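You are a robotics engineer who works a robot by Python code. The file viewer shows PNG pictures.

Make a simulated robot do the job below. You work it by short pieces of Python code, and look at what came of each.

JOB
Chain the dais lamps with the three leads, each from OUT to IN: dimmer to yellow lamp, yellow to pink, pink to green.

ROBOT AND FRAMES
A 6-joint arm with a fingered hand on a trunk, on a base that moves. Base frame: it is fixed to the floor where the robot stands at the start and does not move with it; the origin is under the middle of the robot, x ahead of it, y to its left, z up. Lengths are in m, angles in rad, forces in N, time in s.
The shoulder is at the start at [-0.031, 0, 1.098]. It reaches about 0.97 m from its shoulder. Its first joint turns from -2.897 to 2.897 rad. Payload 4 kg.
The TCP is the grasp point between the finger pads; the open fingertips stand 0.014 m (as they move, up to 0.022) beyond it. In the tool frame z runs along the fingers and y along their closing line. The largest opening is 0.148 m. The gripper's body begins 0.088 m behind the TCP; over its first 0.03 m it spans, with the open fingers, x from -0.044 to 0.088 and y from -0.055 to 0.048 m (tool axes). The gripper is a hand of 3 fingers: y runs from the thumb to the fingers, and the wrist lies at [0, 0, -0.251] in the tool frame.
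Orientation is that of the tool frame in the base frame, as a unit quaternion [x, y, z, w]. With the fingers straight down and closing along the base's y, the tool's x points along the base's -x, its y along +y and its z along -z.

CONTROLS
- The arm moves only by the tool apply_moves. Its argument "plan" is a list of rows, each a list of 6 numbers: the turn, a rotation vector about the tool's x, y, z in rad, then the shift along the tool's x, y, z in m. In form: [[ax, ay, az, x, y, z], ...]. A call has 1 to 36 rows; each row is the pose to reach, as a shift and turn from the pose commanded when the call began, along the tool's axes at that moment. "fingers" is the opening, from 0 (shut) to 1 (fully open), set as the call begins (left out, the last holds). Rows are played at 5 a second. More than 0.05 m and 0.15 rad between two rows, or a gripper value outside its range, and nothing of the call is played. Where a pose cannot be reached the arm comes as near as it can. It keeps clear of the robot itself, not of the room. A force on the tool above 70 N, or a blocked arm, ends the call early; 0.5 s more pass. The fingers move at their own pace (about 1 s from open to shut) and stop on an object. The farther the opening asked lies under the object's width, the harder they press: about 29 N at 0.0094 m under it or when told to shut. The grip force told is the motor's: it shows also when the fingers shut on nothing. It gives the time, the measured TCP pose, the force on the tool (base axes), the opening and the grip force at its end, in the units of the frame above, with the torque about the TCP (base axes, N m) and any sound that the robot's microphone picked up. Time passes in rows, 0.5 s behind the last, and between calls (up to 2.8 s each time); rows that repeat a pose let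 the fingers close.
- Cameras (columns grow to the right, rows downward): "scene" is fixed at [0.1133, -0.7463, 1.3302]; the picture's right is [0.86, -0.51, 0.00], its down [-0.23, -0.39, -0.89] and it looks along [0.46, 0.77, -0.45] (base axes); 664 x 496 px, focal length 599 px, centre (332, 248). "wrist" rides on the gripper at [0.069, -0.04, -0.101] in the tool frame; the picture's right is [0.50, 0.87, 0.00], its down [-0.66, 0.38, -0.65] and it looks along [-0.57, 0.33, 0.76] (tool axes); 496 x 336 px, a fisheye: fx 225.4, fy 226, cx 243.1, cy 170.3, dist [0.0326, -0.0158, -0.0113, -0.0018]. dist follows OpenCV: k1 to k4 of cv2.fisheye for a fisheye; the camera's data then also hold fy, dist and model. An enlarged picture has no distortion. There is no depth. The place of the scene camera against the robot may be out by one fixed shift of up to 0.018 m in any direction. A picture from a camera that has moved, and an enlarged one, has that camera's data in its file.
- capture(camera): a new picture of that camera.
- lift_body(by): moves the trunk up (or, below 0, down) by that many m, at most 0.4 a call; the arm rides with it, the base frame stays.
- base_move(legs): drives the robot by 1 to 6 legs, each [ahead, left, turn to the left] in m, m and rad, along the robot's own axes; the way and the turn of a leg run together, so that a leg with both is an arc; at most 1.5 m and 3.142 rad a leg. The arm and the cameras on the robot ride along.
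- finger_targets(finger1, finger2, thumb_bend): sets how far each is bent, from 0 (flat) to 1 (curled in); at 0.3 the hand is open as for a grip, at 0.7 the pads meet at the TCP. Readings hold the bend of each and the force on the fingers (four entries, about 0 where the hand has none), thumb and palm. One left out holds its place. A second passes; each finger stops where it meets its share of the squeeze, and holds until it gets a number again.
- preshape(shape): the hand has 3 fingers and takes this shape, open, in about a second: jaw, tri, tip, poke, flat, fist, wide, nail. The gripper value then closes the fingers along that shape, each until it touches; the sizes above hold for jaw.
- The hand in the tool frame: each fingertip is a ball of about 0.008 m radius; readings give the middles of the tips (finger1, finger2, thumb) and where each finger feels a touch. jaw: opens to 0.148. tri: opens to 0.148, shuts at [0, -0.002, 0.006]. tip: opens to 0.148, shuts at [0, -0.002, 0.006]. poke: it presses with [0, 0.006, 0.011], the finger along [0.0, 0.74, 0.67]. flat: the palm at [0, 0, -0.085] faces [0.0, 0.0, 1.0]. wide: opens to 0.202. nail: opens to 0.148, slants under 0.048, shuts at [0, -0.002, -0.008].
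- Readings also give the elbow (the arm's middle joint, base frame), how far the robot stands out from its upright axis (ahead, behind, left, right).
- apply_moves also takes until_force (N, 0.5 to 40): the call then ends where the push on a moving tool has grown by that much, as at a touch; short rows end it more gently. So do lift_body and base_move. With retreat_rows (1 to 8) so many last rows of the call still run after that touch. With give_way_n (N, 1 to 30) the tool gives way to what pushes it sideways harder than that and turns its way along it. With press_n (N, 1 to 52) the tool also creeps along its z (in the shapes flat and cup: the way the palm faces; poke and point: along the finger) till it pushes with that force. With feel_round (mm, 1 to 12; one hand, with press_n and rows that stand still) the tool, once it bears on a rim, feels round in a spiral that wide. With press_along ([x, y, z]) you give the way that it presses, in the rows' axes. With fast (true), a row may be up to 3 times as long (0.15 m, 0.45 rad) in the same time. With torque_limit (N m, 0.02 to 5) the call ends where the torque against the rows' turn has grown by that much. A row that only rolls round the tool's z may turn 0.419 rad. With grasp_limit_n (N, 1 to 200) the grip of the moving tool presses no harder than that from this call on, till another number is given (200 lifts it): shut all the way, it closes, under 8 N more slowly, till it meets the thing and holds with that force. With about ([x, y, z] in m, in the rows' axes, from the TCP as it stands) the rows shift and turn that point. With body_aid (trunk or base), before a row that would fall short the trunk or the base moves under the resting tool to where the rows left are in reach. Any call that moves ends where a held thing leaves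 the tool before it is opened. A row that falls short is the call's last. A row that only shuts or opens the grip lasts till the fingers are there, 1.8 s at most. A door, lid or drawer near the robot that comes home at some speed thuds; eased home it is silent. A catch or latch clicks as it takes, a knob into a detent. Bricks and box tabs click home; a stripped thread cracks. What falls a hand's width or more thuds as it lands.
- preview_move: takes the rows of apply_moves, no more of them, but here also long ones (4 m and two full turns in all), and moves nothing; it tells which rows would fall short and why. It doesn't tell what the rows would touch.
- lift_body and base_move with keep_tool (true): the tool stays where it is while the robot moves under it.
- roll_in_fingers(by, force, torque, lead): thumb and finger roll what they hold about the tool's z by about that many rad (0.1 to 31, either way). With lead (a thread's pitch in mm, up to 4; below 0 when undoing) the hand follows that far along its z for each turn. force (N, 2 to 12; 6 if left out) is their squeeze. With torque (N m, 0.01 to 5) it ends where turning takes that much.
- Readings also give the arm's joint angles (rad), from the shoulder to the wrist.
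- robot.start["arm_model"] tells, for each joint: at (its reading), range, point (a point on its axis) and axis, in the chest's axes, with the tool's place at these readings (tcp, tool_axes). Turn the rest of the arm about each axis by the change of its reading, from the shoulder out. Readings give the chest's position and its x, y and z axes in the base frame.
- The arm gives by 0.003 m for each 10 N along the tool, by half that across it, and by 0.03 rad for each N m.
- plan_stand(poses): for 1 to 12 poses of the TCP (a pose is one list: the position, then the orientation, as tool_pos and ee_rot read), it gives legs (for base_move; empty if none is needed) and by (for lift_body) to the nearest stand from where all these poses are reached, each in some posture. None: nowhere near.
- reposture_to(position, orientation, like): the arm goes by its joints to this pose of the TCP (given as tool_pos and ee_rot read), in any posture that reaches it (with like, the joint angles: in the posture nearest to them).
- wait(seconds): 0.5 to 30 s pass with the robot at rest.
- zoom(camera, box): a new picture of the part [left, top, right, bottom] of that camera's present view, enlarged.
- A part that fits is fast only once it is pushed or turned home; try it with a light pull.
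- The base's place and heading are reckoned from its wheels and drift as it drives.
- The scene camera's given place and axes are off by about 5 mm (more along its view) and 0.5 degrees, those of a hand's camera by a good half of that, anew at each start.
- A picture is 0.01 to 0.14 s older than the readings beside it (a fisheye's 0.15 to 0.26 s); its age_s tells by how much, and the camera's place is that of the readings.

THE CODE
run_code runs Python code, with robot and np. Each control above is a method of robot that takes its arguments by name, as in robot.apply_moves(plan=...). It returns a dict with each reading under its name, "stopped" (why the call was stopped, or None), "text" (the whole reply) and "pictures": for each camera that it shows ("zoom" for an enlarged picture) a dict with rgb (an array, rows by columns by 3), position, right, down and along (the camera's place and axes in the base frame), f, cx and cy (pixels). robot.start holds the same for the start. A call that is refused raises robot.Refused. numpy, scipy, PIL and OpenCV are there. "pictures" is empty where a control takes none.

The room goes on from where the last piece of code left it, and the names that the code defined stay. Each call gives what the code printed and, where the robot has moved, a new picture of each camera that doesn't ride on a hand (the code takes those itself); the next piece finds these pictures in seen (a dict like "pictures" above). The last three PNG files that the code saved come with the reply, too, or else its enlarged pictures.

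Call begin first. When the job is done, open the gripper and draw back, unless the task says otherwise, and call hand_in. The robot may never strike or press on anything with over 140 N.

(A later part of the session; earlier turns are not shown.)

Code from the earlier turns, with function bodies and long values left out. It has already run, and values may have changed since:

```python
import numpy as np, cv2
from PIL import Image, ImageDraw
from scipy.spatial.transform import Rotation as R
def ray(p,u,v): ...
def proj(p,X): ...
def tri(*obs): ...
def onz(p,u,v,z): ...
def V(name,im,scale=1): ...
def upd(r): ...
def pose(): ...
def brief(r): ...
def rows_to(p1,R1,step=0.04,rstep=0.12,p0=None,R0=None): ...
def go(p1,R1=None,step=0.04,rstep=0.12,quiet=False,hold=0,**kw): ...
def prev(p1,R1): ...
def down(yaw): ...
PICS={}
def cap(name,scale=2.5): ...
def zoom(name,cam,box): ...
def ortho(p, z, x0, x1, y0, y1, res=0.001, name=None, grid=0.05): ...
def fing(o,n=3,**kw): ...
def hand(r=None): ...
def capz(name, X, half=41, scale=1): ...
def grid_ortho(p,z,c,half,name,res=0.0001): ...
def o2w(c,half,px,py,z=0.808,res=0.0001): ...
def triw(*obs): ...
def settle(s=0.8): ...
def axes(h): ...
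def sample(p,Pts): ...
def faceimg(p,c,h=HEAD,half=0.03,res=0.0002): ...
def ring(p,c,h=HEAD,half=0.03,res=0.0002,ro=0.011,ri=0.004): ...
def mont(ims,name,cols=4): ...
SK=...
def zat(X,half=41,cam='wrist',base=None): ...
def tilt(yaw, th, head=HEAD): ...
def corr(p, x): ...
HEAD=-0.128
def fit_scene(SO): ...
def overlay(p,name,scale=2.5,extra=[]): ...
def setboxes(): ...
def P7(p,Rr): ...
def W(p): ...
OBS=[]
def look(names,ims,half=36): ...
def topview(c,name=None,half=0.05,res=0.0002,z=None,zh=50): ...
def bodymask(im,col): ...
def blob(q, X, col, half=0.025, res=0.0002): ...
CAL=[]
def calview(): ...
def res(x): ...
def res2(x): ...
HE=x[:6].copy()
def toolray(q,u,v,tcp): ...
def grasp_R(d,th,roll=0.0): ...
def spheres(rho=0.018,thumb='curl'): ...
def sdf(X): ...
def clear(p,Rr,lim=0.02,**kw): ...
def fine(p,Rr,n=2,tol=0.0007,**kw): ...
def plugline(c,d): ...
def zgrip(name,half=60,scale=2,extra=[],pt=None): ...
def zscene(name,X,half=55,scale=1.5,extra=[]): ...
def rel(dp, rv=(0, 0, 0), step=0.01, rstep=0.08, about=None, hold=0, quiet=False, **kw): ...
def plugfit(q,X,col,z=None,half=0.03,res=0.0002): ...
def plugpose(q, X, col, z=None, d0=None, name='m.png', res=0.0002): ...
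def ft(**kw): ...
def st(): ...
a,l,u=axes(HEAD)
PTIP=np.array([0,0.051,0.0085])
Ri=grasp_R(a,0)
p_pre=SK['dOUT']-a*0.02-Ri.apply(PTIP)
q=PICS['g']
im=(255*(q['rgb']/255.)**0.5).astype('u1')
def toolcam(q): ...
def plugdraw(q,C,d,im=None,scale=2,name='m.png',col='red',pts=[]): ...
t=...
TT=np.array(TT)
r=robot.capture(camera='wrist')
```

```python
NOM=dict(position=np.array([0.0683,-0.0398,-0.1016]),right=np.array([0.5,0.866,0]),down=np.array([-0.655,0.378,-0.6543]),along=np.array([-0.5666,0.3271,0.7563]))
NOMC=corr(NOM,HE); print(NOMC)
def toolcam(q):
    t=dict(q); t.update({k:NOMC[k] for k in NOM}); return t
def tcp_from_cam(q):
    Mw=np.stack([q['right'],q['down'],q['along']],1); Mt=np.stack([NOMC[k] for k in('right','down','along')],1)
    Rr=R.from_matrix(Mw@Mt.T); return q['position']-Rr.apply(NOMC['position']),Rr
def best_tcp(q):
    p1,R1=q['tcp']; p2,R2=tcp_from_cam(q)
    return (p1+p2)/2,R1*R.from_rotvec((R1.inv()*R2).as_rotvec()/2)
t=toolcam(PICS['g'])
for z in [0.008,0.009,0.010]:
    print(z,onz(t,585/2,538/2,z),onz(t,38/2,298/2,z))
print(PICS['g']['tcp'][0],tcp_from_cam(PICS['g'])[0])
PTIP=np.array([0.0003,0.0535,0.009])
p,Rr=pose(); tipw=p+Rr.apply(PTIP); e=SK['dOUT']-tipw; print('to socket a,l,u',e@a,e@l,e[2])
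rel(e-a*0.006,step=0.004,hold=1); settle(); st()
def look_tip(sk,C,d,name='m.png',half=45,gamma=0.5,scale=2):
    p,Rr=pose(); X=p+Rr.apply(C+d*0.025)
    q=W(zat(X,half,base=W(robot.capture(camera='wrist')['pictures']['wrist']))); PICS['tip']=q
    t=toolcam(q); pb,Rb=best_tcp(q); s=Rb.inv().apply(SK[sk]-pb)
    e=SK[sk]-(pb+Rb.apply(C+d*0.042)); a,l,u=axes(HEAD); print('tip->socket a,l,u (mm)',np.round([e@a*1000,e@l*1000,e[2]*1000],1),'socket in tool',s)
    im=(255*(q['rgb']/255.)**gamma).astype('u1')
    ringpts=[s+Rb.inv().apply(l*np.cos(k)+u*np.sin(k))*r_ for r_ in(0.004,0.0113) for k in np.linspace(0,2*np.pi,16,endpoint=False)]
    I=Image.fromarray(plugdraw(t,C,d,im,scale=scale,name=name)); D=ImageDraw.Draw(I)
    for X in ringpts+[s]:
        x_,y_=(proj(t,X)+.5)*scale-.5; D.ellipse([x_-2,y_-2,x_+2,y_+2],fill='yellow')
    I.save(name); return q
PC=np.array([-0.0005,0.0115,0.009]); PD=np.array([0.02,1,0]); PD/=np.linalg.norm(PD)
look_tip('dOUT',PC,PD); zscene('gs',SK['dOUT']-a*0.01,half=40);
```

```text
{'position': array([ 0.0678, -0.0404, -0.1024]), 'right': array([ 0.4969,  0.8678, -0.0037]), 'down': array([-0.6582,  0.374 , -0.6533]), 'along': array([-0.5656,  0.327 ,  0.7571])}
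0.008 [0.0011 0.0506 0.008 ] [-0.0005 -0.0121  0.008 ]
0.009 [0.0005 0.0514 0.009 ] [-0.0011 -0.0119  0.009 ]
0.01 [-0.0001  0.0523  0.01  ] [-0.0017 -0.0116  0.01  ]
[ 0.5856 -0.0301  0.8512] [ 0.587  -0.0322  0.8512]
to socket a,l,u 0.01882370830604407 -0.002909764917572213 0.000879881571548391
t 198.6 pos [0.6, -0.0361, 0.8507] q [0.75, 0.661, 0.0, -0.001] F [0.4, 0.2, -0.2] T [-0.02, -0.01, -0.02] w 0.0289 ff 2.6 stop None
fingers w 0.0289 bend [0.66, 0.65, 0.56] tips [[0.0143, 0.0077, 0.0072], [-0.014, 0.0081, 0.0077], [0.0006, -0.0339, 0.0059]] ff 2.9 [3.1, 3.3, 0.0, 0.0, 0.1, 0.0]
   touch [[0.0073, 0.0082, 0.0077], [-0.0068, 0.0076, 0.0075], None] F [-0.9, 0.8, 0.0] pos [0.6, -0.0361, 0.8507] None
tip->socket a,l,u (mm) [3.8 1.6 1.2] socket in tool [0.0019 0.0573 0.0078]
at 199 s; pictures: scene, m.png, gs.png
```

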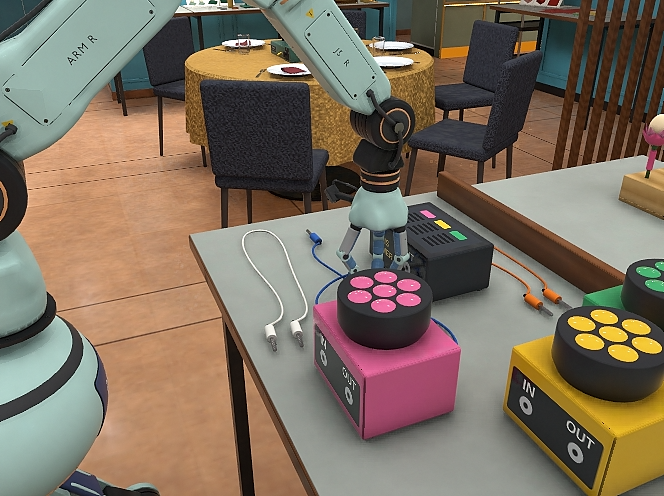

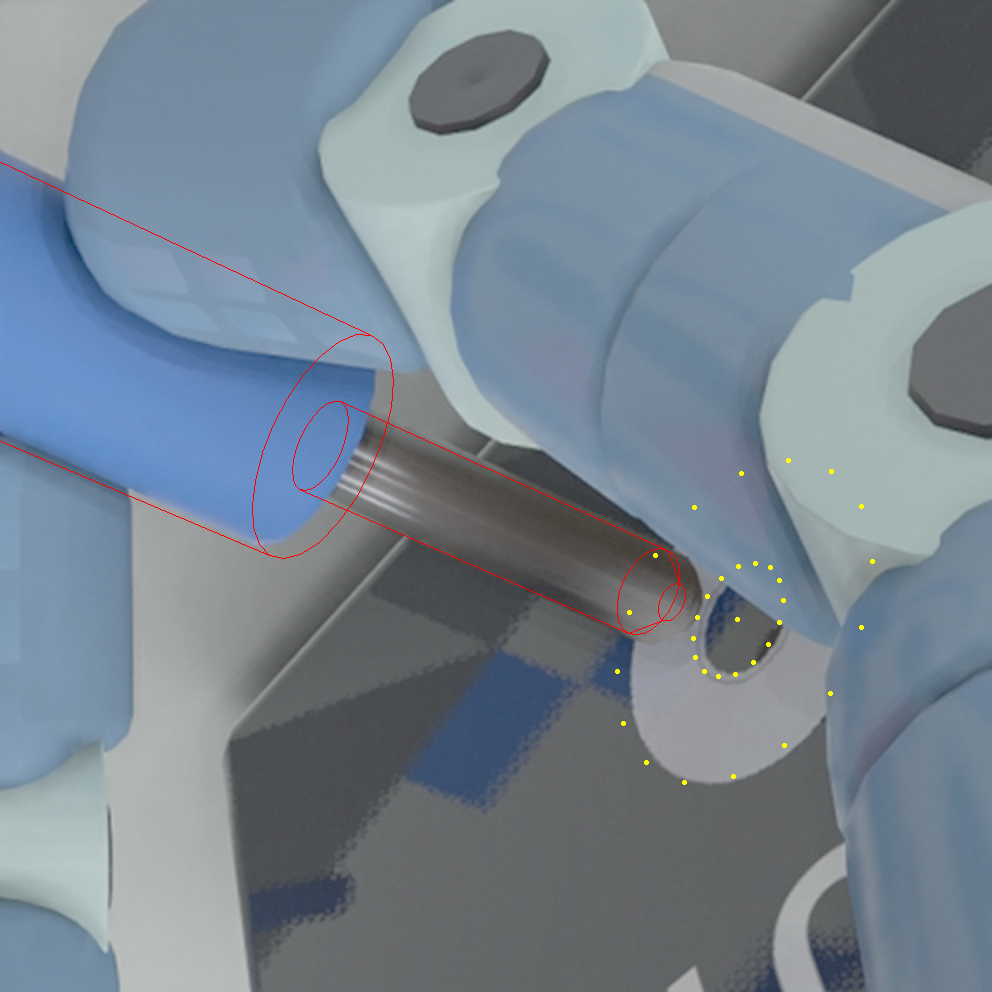

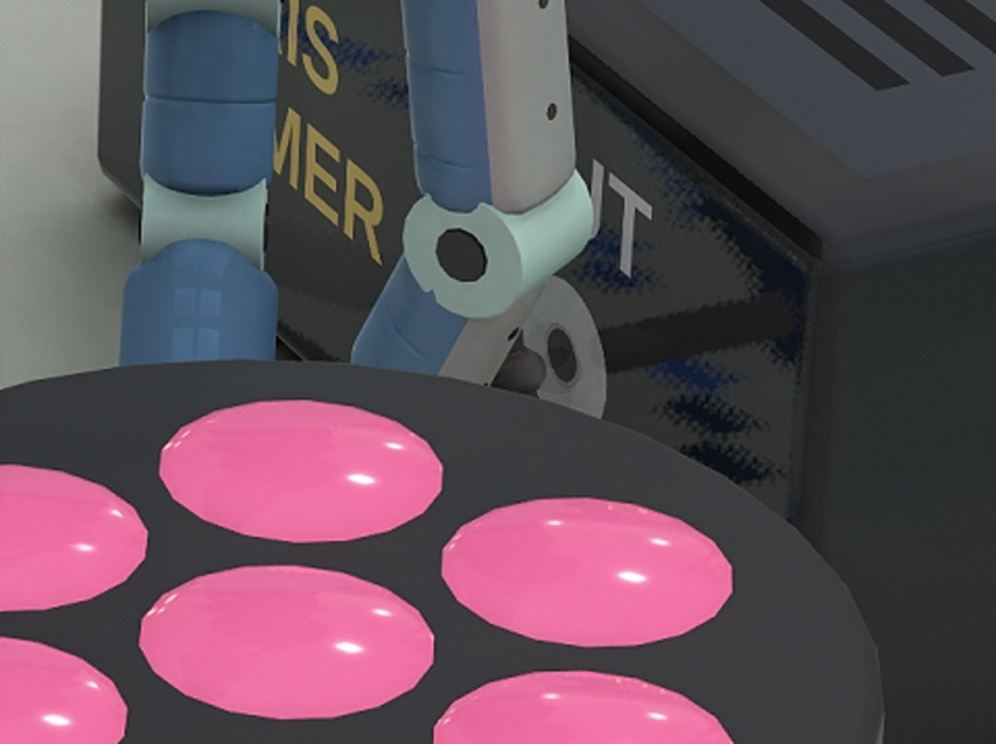

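```python
rel(l*0.0008+u*0.001,hold=1)
r=rel(a*0.012,step=0.001,until_force=2.0); st()
settle(); st()
look_tip('dOUT',PC,PD); zscene('gs',SK['dOUT']-a*0.01,half=40);
```

```text
t 199.9 pos [0.5985, -0.0336, 0.8509] q [0.75, 0.661, 0.0, -0.001] F [0.0, 0.8, 1.1] T [0.0, 0.02, -0.01] w 0.0289 ff 3.2 stop None
t 202.6 pos [0.6099, -0.0375, 0.8522] q [0.75, 0.661, 0.0, -0.001] F [-1.0, 0.5, -0.2] T [0.01, 0.03, 0.01] w 0.0289 ff 3.2 stop None
fingers w 0.0289 bend [0.66, 0.65, 0.56] tips [[0.0143, 0.0077, 0.0072], [-0.014, 0.0081, 0.0077], [0.0006, -0.0339, 0.0059]] ff 3.2 [3.3, 3.2, 0.0, 0.0, 0.0, 0.0]
   touch [[0.0074, 0.0081, 0.0078], [-0.0072, 0.0074, 0.0076], None] F [-1.0, 0.5, -0.2] pos [0.6099, -0.0375, 0.8522] None
fingers w 0.0289 bend [0.66, 0.65, 0.56] tips [[0.0143, 0.0077, 0.0072], [-0.014, 0.0081, 0.0077], [0.0006, -0.0339, 0.0059]] ff 3.3 [3.3, 3.3, 0.0, 0.1, 0.1, 0.0]
   touch [[0.0075, 0.0079, 0.0079], [-0.007, 0.0081, 0.0079], None] F [-0.3, 0.1, -0.2] pos [0.6098, -0.0375, 0.8522] None
tip->socket a,l,u (mm) [-6.5  1.1 -0.4] socket in tool [0.0015 0.047  0.0094]
at 203 s; pictures: scene, m.png, gs.png
```

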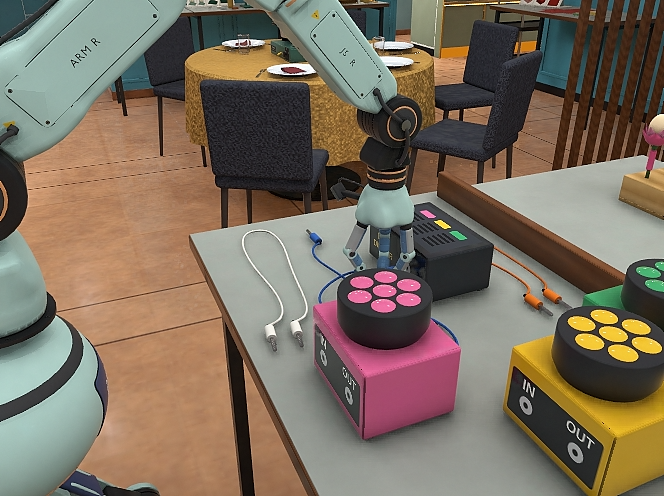

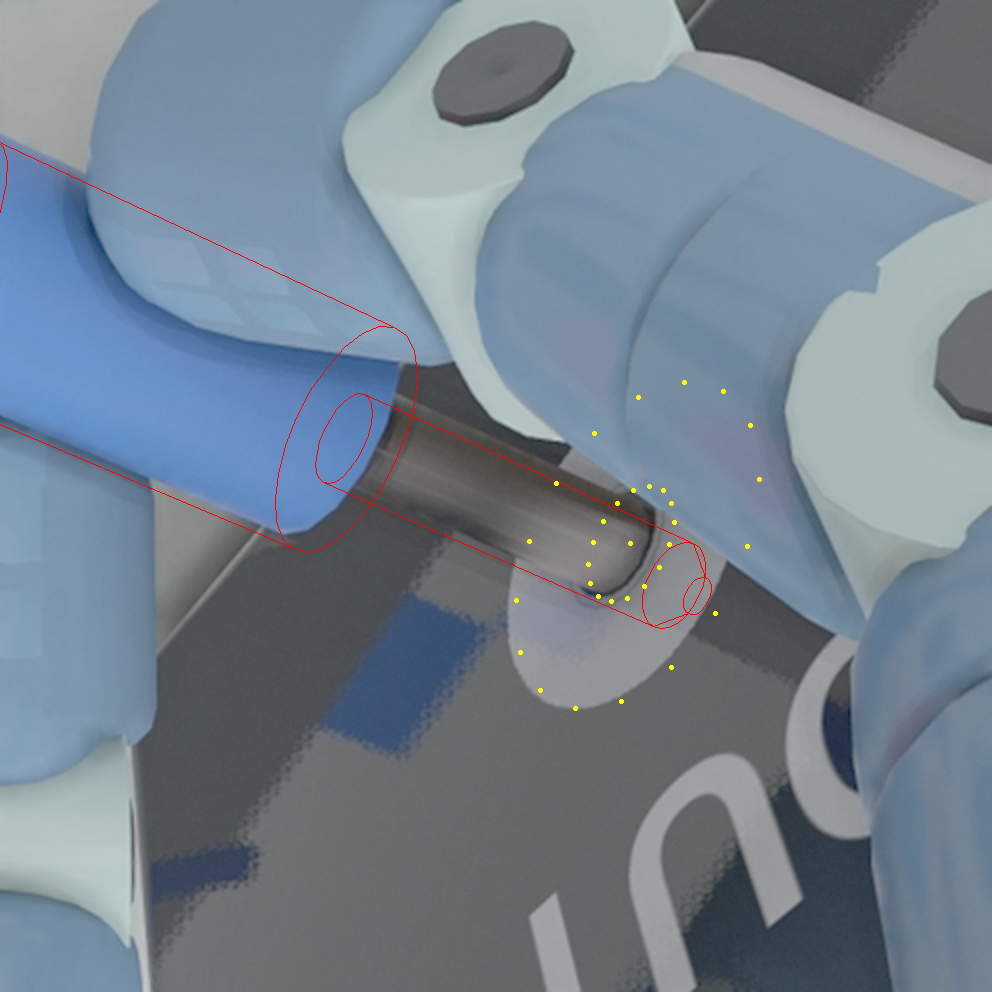

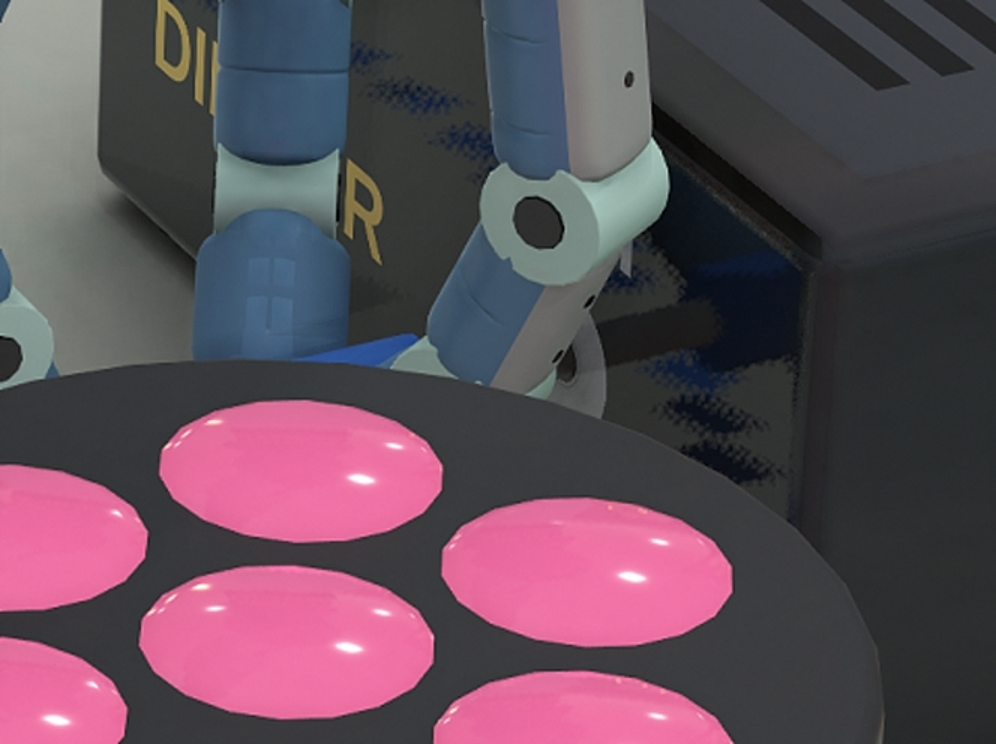

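```python
r=rel(a*0.006,step=0.001,until_force=2.0); st()
PIN=np.array([0,0.008,0.008])
if not r['stopped']:
    r=rel([0,0,0],rv=-l*np.radians(9),rstep=0.02,about=PIN); st()
    r=rel([0,0,0],rv=-l*np.radians(9),rstep=0.02,about=PIN); st()
settle(); st()
def rotx(v,deg): return R.from_euler('x',deg,degrees=True).apply(v)
PD2=rotx(PD,18); PC2=PIN+rotx(PC-PIN,18)
look_tip('dOUT',PC2,PD2,half=55); zscene('gs',SK['dOUT']-a*0.01,half=40);
```

```text
t 205.4 pos [0.6157, -0.0375, 0.8526] q [0.75, 0.661, 0.0, -0.001] F [-0.3, -1.2, 0.7] T [0.04, -0.03, 0.02] w 0.0269 ff 2.8 stop stopped in row 6: the force on the tool changed by as much as was asked; the commanded pose now lies on the row's line, as far along as the tool got
fingers w 0.0269 bend [0.67, 0.65, 0.56] tips [[0.0135, 0.0064, 0.0058], [-0.014, 0.0065, 0.0077], [0.0006, -0.0339, 0.0059]] ff 2.8 [3.2, 3.3, 0.0, 0.1, 0.0, 0.0]
   touch [[0.0073, 0.0059, 0.0079], [-0.0087, 0.007, 0.0078], None] F [-0.3, -1.2, 0.7] pos [0.6157, -0.0375, 0.8526] stopped in row 6: the force on the tool changed by as much as was asked; the commanded pose now lies on the row's line, as far along as the tool got
fingers w 0.0269 bend [0.67, 0.65, 0.56] tips [[0.0135, 0.0064, 0.0058], [-0.014, 0.0065, 0.0077], [0.0006, -0.0339, 0.0059]] ff 2.9 [3.3, 3.5, 0.0, 0.0, 0.1, 0.0]
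   touch [[0.0067, 0.0054, 0.0074], [-0.0078, 0.0071, 0.0082], None] F [-0.8, 0.4, -0.1] pos [0.6156, -0.0375, 0.8526] None
tip->socket a,l,u (mm) [-9.7  0.9 13.7] socket in tool [0.0013 0.0413 0.0093]
at 206 s; pictures: scene, m.png, gs.png
```

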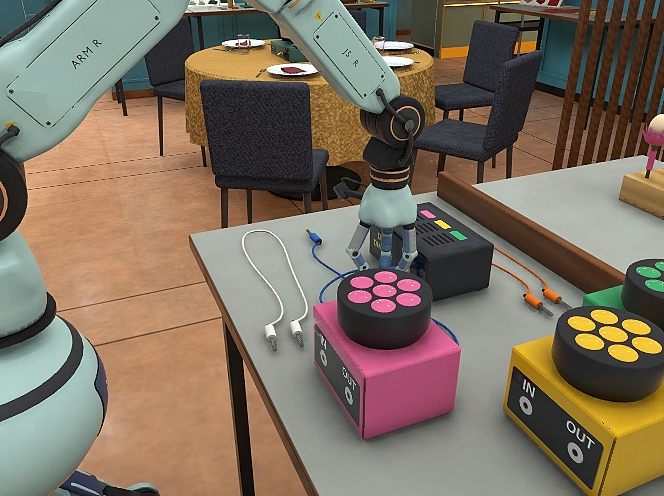

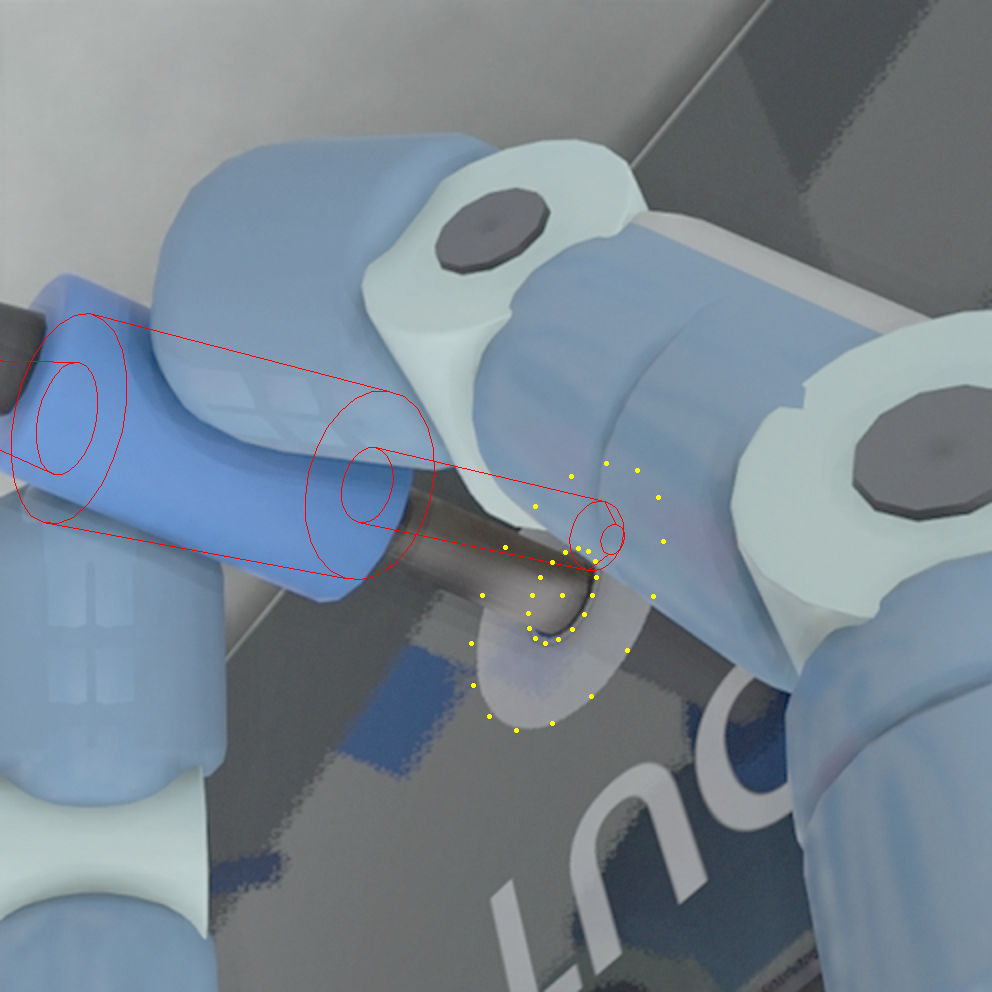

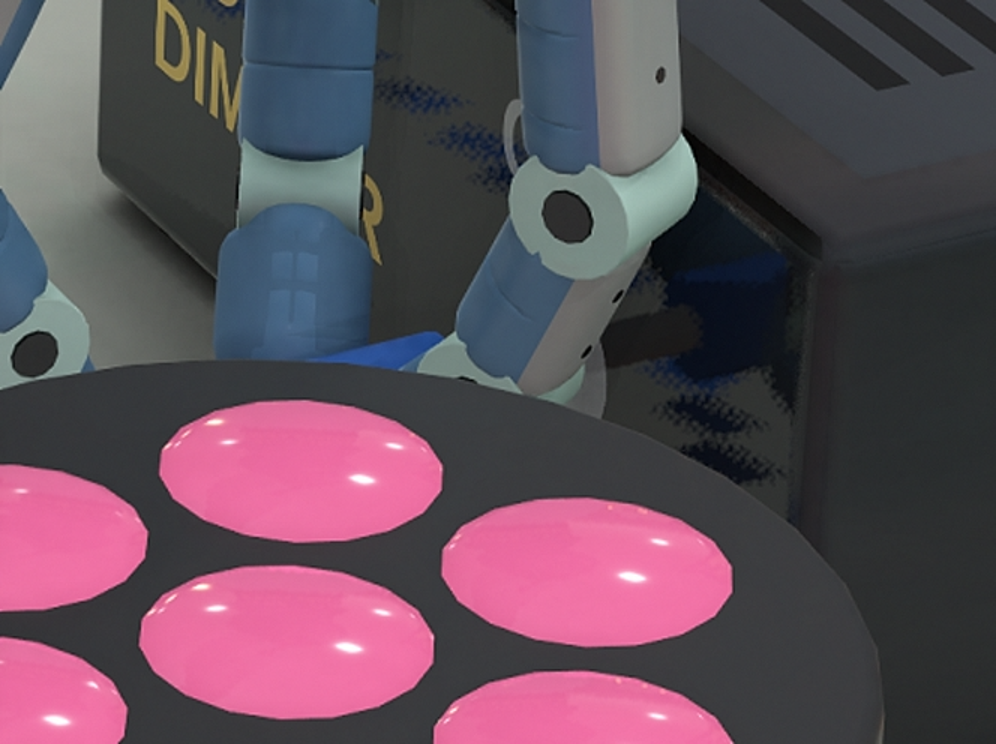

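```python
PIN=np.array([0,0.0065,0.008])
r=rel([0,0,0],rv=-l*np.radians(8),rstep=0.02,about=PIN); st()
ft(thumb_bend=0.60)
ft(thumb_bend=0.62)
ft(thumb_bend=0.635)
zgrip('g',half=70); 
```

```text
t 208.0 pos [0.6142, -0.0371, 0.8512] q [0.75, 0.658, 0.047, 0.054] F [-2.0, 0.2, -0.3] T [0.0, 0.05, 0.0] w 0.0265 ff 3.0 stop None
fingers w 0.0265 bend [0.67, 0.65, 0.56] tips [[0.0135, 0.0064, 0.0058], [-0.014, 0.0065, 0.0077], [0.0006, -0.0339, 0.0059]] ff 3.0 [3.3, 2.9, 0.0, 0.0, 0.0, 0.0]
   touch [[0.0073, 0.0062, 0.0082], [-0.0075, 0.007, 0.0094], None] F [-2.0, 0.2, -0.3] pos [0.6142, -0.0371, 0.8512] None
fingers w 0.0213 bend [0.66, 0.65, 0.6] tips [[0.0132, 0.009, 0.0069], [-0.0125, 0.0065, 0.0075], [0.0002, -0.0262, 0.0062]] ff 2.8 [3.2, 2.4, 0.0, 0.0, 0.1, 0.0]
   touch [[0.0064, 0.0075, 0.0088], [-0.0072, 0.0072, 0.0102], None] F [-1.8, 0.7, 1.3] pos [0.6142, -0.0369, 0.8515] None
fingers w 0.0179 bend [0.66, 0.65, 0.62] tips [[0.0128, 0.0062, 0.0065], [-0.0131, 0.0077, 0.0083], [0.0, -0.0226, 0.0056]] ff 2.8 [2.7, 2.3, 0.0, 0.1, 0.1, 0.0]
   touch [[0.0069, 0.0072, 0.0075], [-0.0068, 0.0074, 0.0102], None] F [-0.7, 0.3, 0.7] pos [0.6142, -0.037, 0.8515] None
fingers w 0.0167 bend [0.66, 0.65, 0.63] tips [[0.0136, 0.0066, 0.0062], [-0.0147, 0.0082, 0.0081], [0.0004, -0.0221, 0.0067]] ff 2.5 [3.2, 2.7, 0.0, 0.0, 0.1, 0.0]
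   touch [[0.0069, 0.0077, 0.0078], [-0.0074, 0.0067, 0.0104], None] F [-0.3, 0.3, 0.5] pos [0.6141, -0.0368, 0.8515] None
at 211 s; pictures: scene, g.png
```

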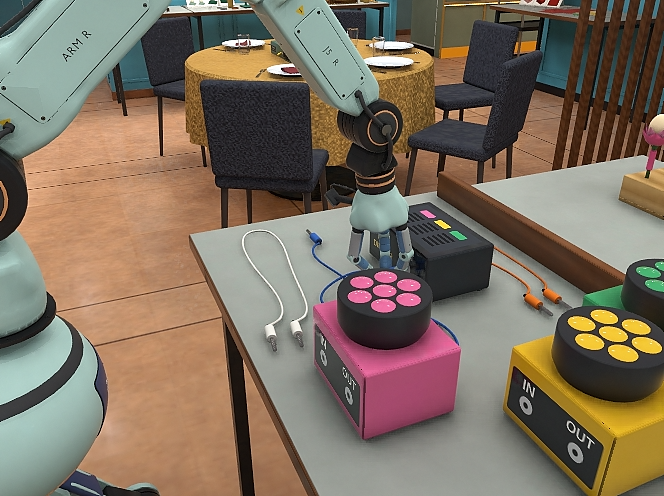

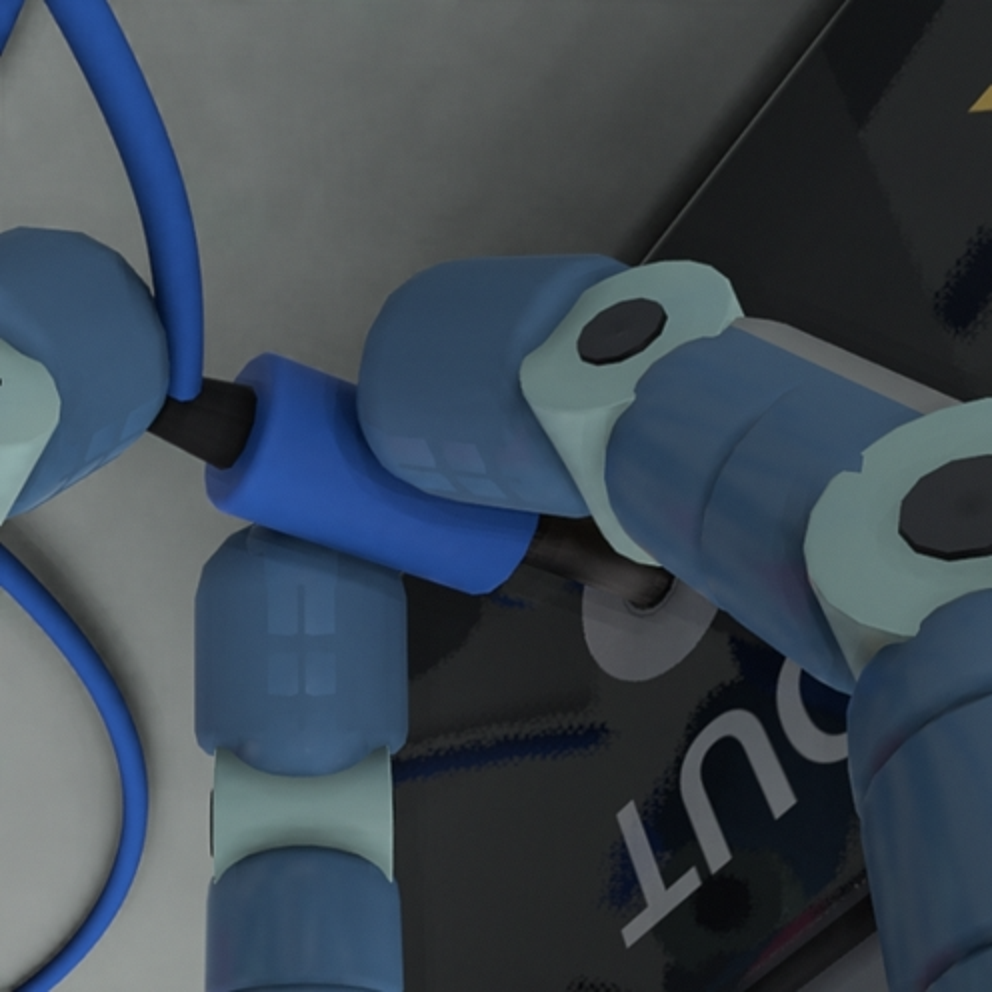

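```python
for b in [0.648,0.66,0.672,0.684]:
    r=ft(thumb_bend=b)
    if r['finger forces'][4]>0.6 or r['finger forces'][2]>0.6: break
zgrip('g',half=70); 
```

```text
fingers w 0.0152 bend [0.66, 0.65, 0.64] tips [[0.0116, 0.0084, 0.0062], [-0.0147, 0.0082, 0.0081], [0.0005, -0.0192, 0.0059]] ff 3.4 [3.6, 2.8, 0.0, 0.0, 1.2, 0.0]
   touch [[0.0066, 0.0082, 0.0084], [-0.0086, 0.0085, 0.0096], [0.0002, -0.0127, 0.0072]] F [-3.4, 0.3, 0.6] pos [0.6146, -0.0364, 0.8526] None
at 212 s; pictures: scene, g.png
```

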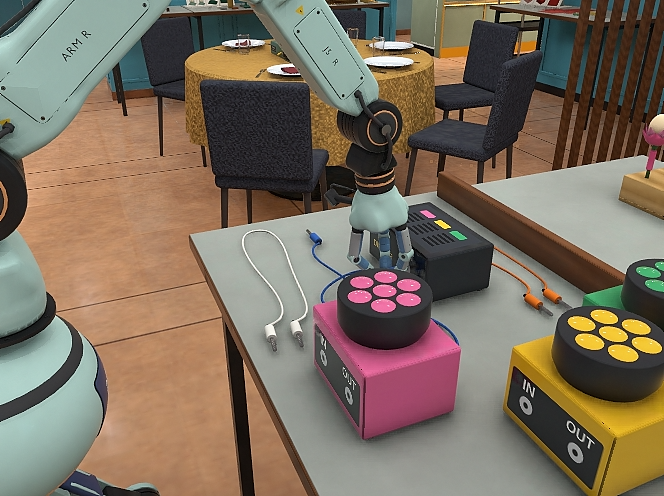

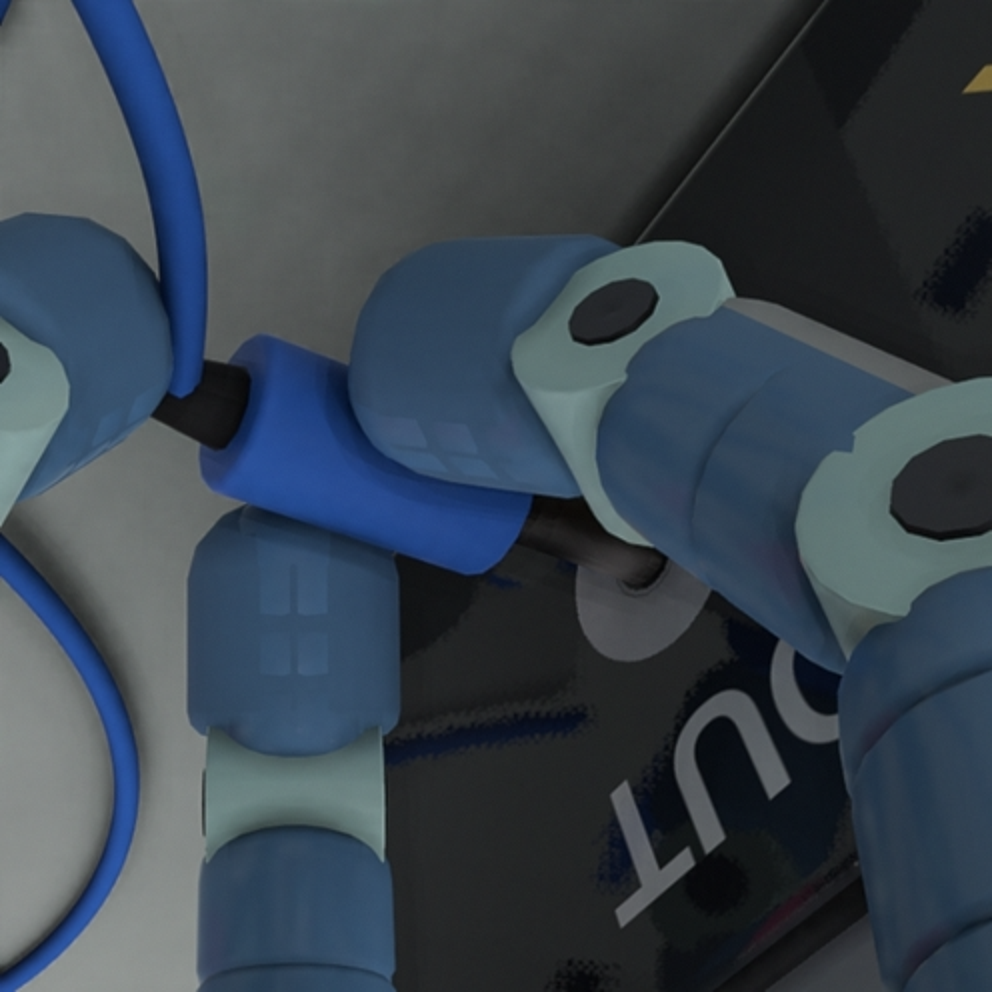

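```python
def push(n,step=0.002,fmax=9,dirv=None):
    dirv=axes(HEAD)[0] if dirv is None else dirv
    a,l,u=axes(HEAD)
    for i in range(n):
        r=rel(dirv*step,step=0.001,hold=2,quiet=True)
        F=np.array(r.get('mean force',r['force'])); p=np.array(r['tool_pos'])
        extra=[s for s in r['text'].split('\n') if 'sound' in s or 'click' in s or 'heard' in s]
        print('u %.4f z %.4f'%(p@a,p[2]),'F(a,l,u)',np.round([F@a,F@l,F[2]],1),'ff',[r['finger forces'][k] for k in(0,1,4)],'thumb',r['fingertips'][2],'touch',r.get('touch'),extra,r['stopped'])
        if -F@a>fmax or r['stopped']: break
    return r
print('socket u',SK['dOUT']@a)
r=push(4)
settle(); zgrip('g',half=70); zscene('gs',SK['dOUT']-a*0.01,half=40);
```

```text
socket u 0.6569610022136055
u 0.6156 z 0.8518 F(a,l,u) [-4.2  0.7  1.3] ff [2.2, 2.3, 1.5] thumb [0.0, -0.0212, 0.0068] touch [[0.0068, 0.0061, 0.0076], [-0.0069, 0.0079, 0.0103], [0.0002, -0.0143, 0.0072]] [] None
u 0.6160 z 0.8519 F(a,l,u) [-6.6  1.   1.2] ff [3.5, 2.6, 2.6] thumb [-0.0004, -0.0208, 0.0058] touch [[0.0071, 0.0055, 0.0083], [-0.0082, 0.0076, 0.0102], [0.0001, -0.0137, 0.0076]] [] None
u 0.6182 z 0.8524 F(a,l,u) [-4.8  0.6  1. ] ff [3.6, 2.6, 1.9] thumb [-0.0004, -0.0208, 0.0058] touch [[0.0073, 0.0064, 0.0083], [-0.0079, 0.0082, 0.0094], [0.0003, -0.0139, 0.0069]] [] None
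u 0.6201 z 0.8522 F(a,l,u) [-5.4  0.9  0.7] ff [3.3, 2.5, 2.1] thumb [-0.0004, -0.0208, 0.0058] touch [[0.0072, 0.0074, 0.0079], [-0.0079, 0.0081, 0.01], [-0.0002, -0.0125, 0.0068]] [] None
at 216 s; pictures: scene, g.png, gs.png
```

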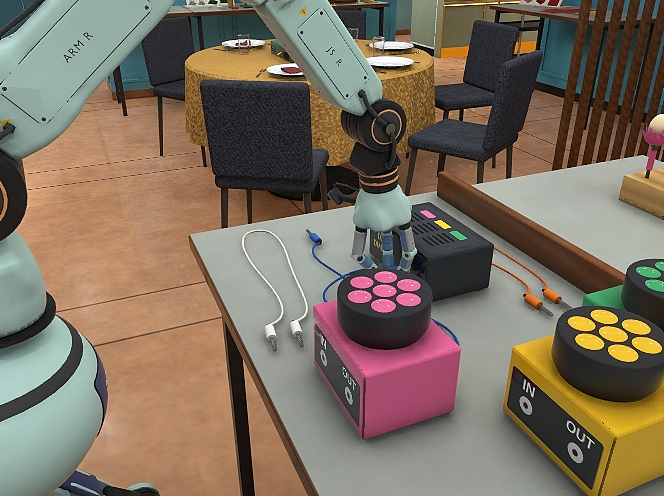

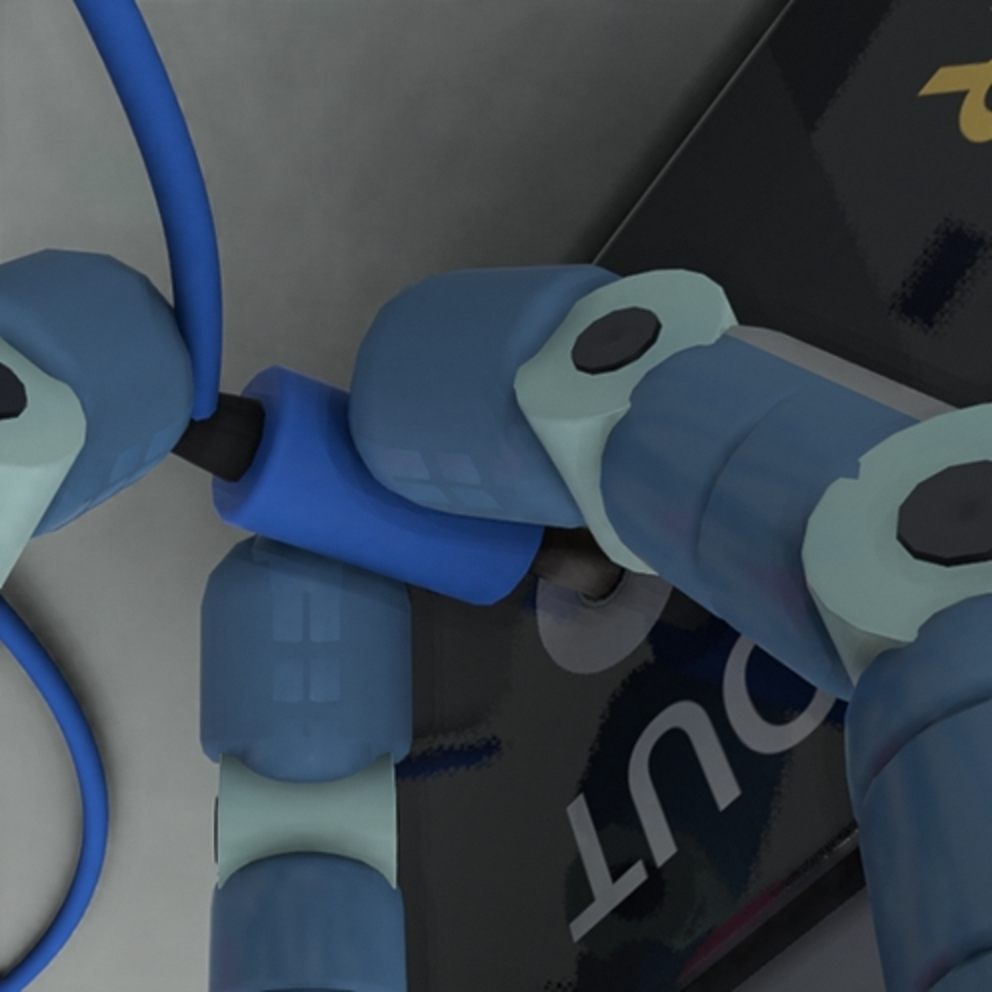

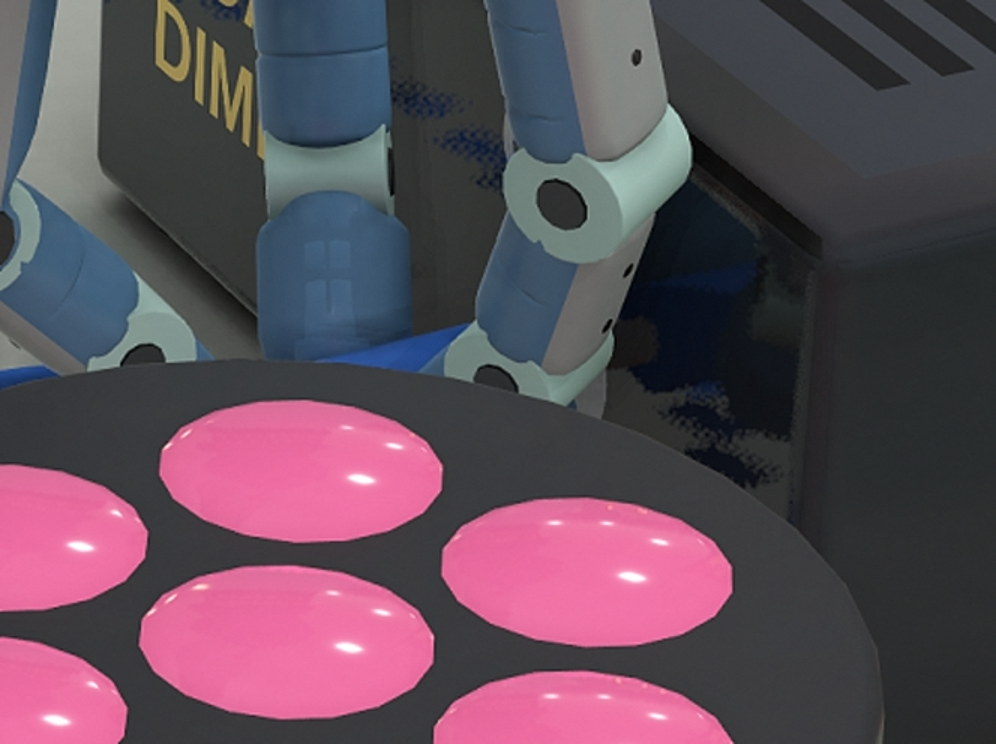

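```python
rel(-a*0.002,hold=1,quiet=True)
ft(finger1=0.62,finger2=0.62,thumb_bend=0.60)
settle(); p,Rr=pose()
q=zgrip('g0',half=70)
THC=np.array([0,-0.013,0.006])
Rp=grasp_R(a,np.radians(17))
def thumb_pose(sk,gap,Rp): return SK[sk]-a*(0.0425+gap)-Rp.apply(THC)
pp=thumb_pose('dOUT',0.012+0.006,Rp); print(p,pp,clear(thumb_pose('dOUT',0,Rp),Rp,rho=0.023,thumb=0.013))
go(pp,Rp,step=0.003,rstep=0.03,hold=1,grasp_limit_n=200)
ft(thumb_bend=0.675); settle()
zgrip('g',half=70); zscene('gs',SK['dOUT']-a*0.03,half=50);
```

```text
fingers w 0.0273 bend [0.62, 0.61, 0.6] tips [[0.019, 0.0118, 0.0058], [-0.0204, 0.0116, 0.0076], [-0.0009, -0.0272, 0.0063]] ff 0.1 [0.0, 0.0, 0.0, 0.0, 0.0, 0.1]
   touch None F [-0.2, 1.0, -0.1] pos [0.6197, -0.0376, 0.8526] None
[ 0.6197 -0.0376  0.8526] [ 0.6076 -0.0354  0.8525] {'f1-d': 0.0077, 'f2-d': 0.0077}
t 220.9 pos [0.6085, -0.0356, 0.8529] q [0.743, 0.653, 0.096, 0.111] F [-0.5, 0.2, 0.3] T [0.03, -0.01, -0.01] w 0.028 ff 0.1 stop None
fingers w 0.0168 bend [0.62, 0.62, 0.67] tips [[0.0206, 0.0109, 0.0064], [-0.0187, 0.0119, 0.0064], [-0.0009, -0.0139, 0.006]] ff 0.0 [0.0, 0.1, 0.1, 0.0, 0.1, 0.1]
   touch None F [-0.3, -0.6, 0.5] pos [0.6085, -0.0356, 0.853] None
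at 223 s; pictures: scene, g0.png, g.png, gs.png
```

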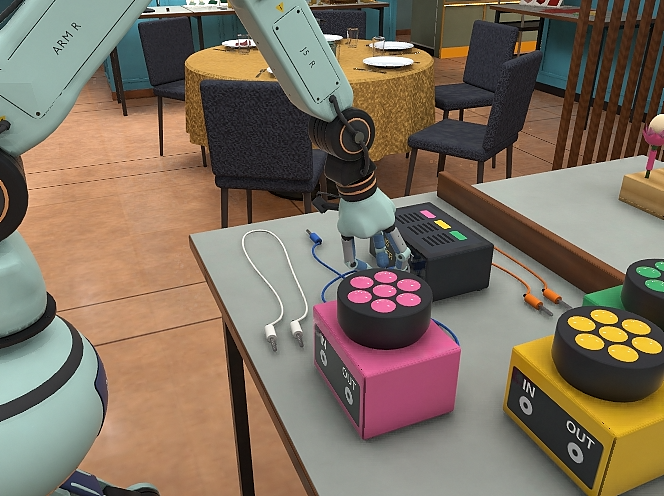

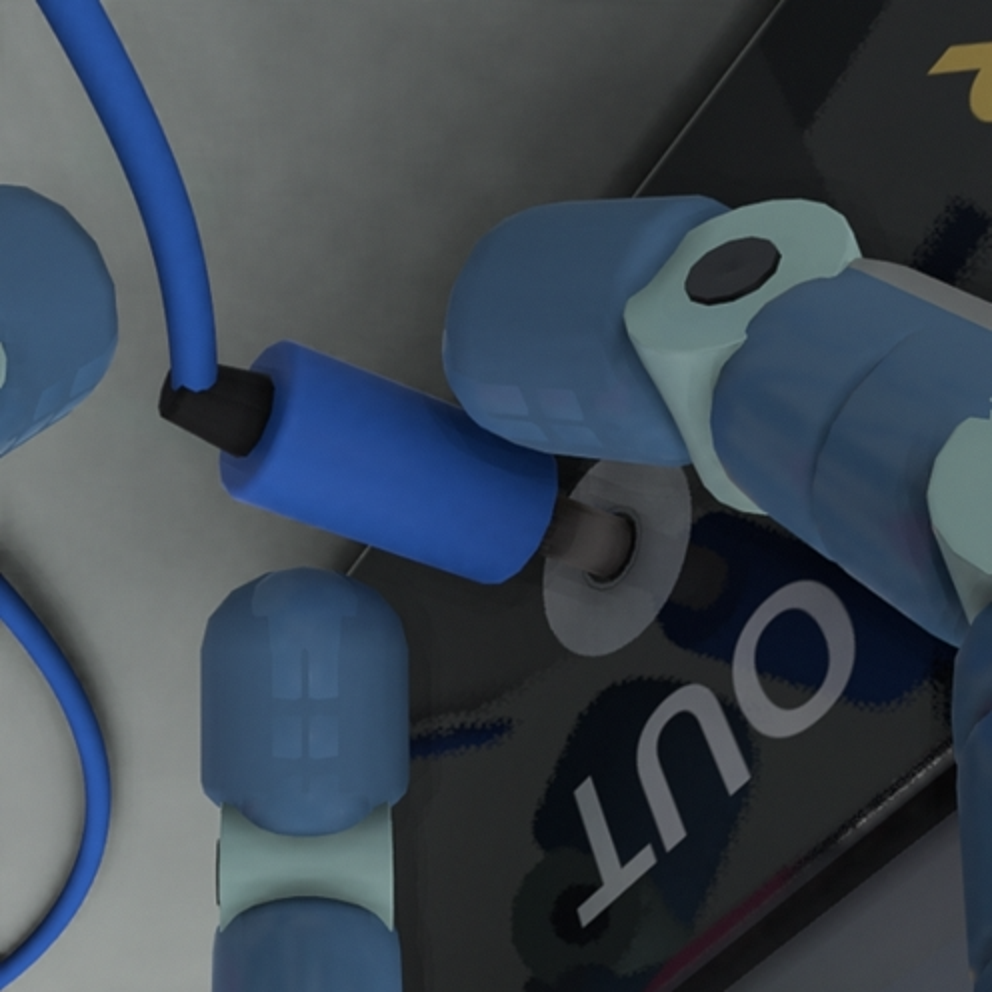

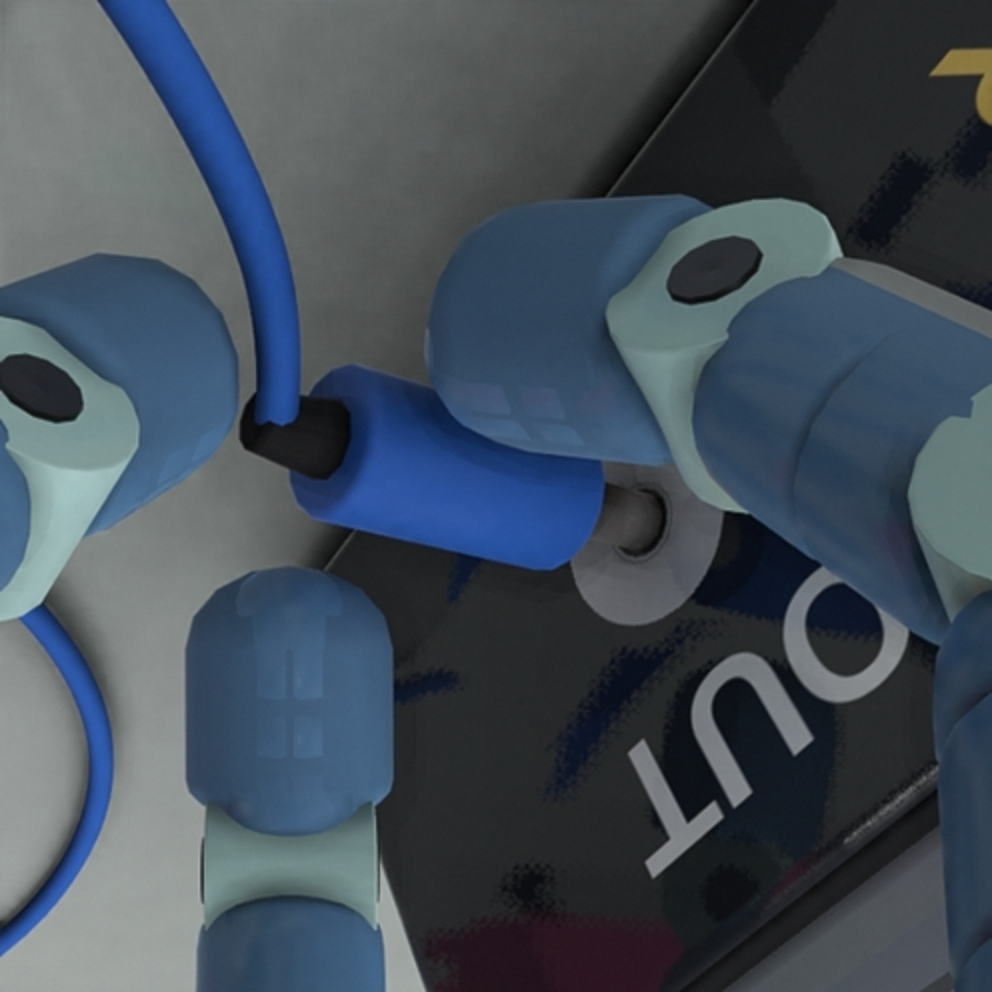

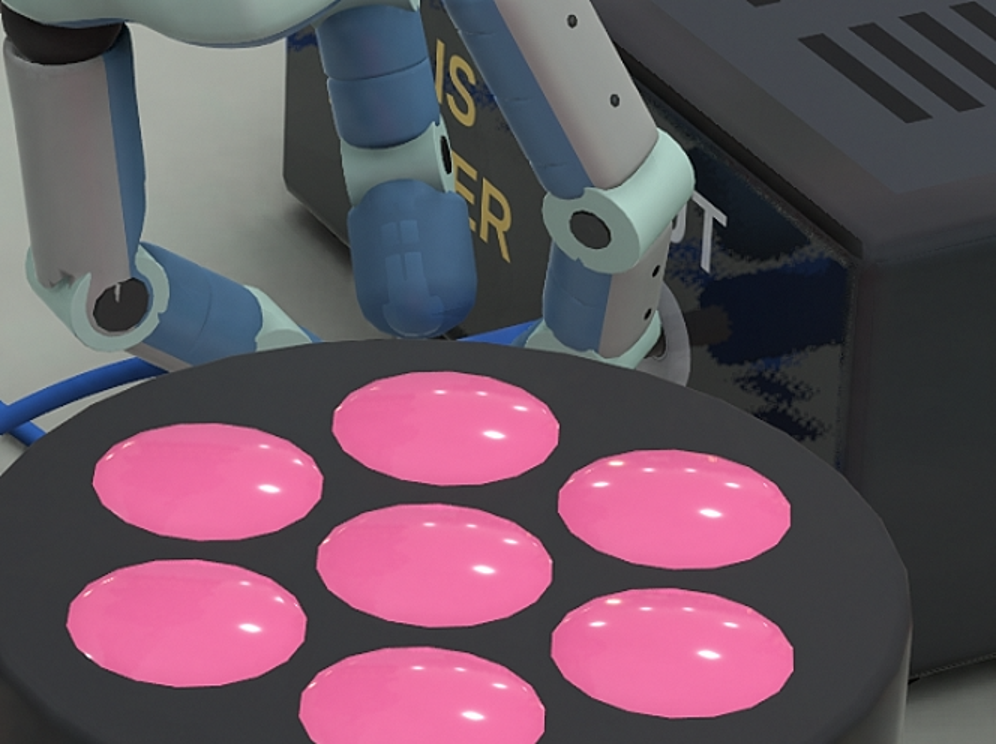

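```python
r=push(9,fmax=9)
settle(); zgrip('g',half=70); zscene('gs',SK['dOUT']-a*0.03,half=50);
```

```text
u 0.6094 z 0.8517 F(a,l,u) [-0.3 -0.4  0.2] ff [0.1, 0.0, 0.0] thumb [-0.0009, -0.0139, 0.006] touch None [] None
u 0.6110 z 0.8525 F(a,l,u) [-0.7 -0.3  0. ] ff [0.1, 0.0, 0.1] thumb [-0.0009, -0.0139, 0.006] touch None [] None
u 0.6113 z 0.8514 F(a,l,u) [-3.3  0.4  0. ] ff [0.0, 0.0, 1.5] thumb [0.0002, -0.0127, 0.0059] touch [None, None, [-0.0008, -0.007, 0.0078]] [] None
u 0.6141 z 0.8513 F(a,l,u) [-5.2  0.1  0.6] ff [0.0, 0.0, 2.6] thumb [0.0002, -0.0138, 0.008] touch [None, None, [0.0, -0.0075, 0.0093]] [] None
u 0.6124 z 0.8529 F(a,l,u) [-7.4  0.3 -0.1] ff [0.0, 0.0, 5.0] thumb [-0.0007, -0.0111, 0.0079] touch [None, None, [-0.0001, -0.0061, 0.0096]] [] None
u 0.6163 z 0.8512 F(a,l,u) [-6.3  0.3 -0.4] ff [0.0, 0.1, 2.4] thumb [0.0001, -0.0161, 0.0055] touch [None, None, [-0.0001, -0.0094, 0.0065]] [] None
u 0.6175 z 0.8517 F(a,l,u) [-9.8  1.   1.9] ff [0.1, 0.0, 3.9] thumb [0.0001, -0.0161, 0.0055] touch [None, None, [0.0007, -0.0109, 0.0071]] [] None
at 231 s; pictures: scene, g.png, gs.png
```

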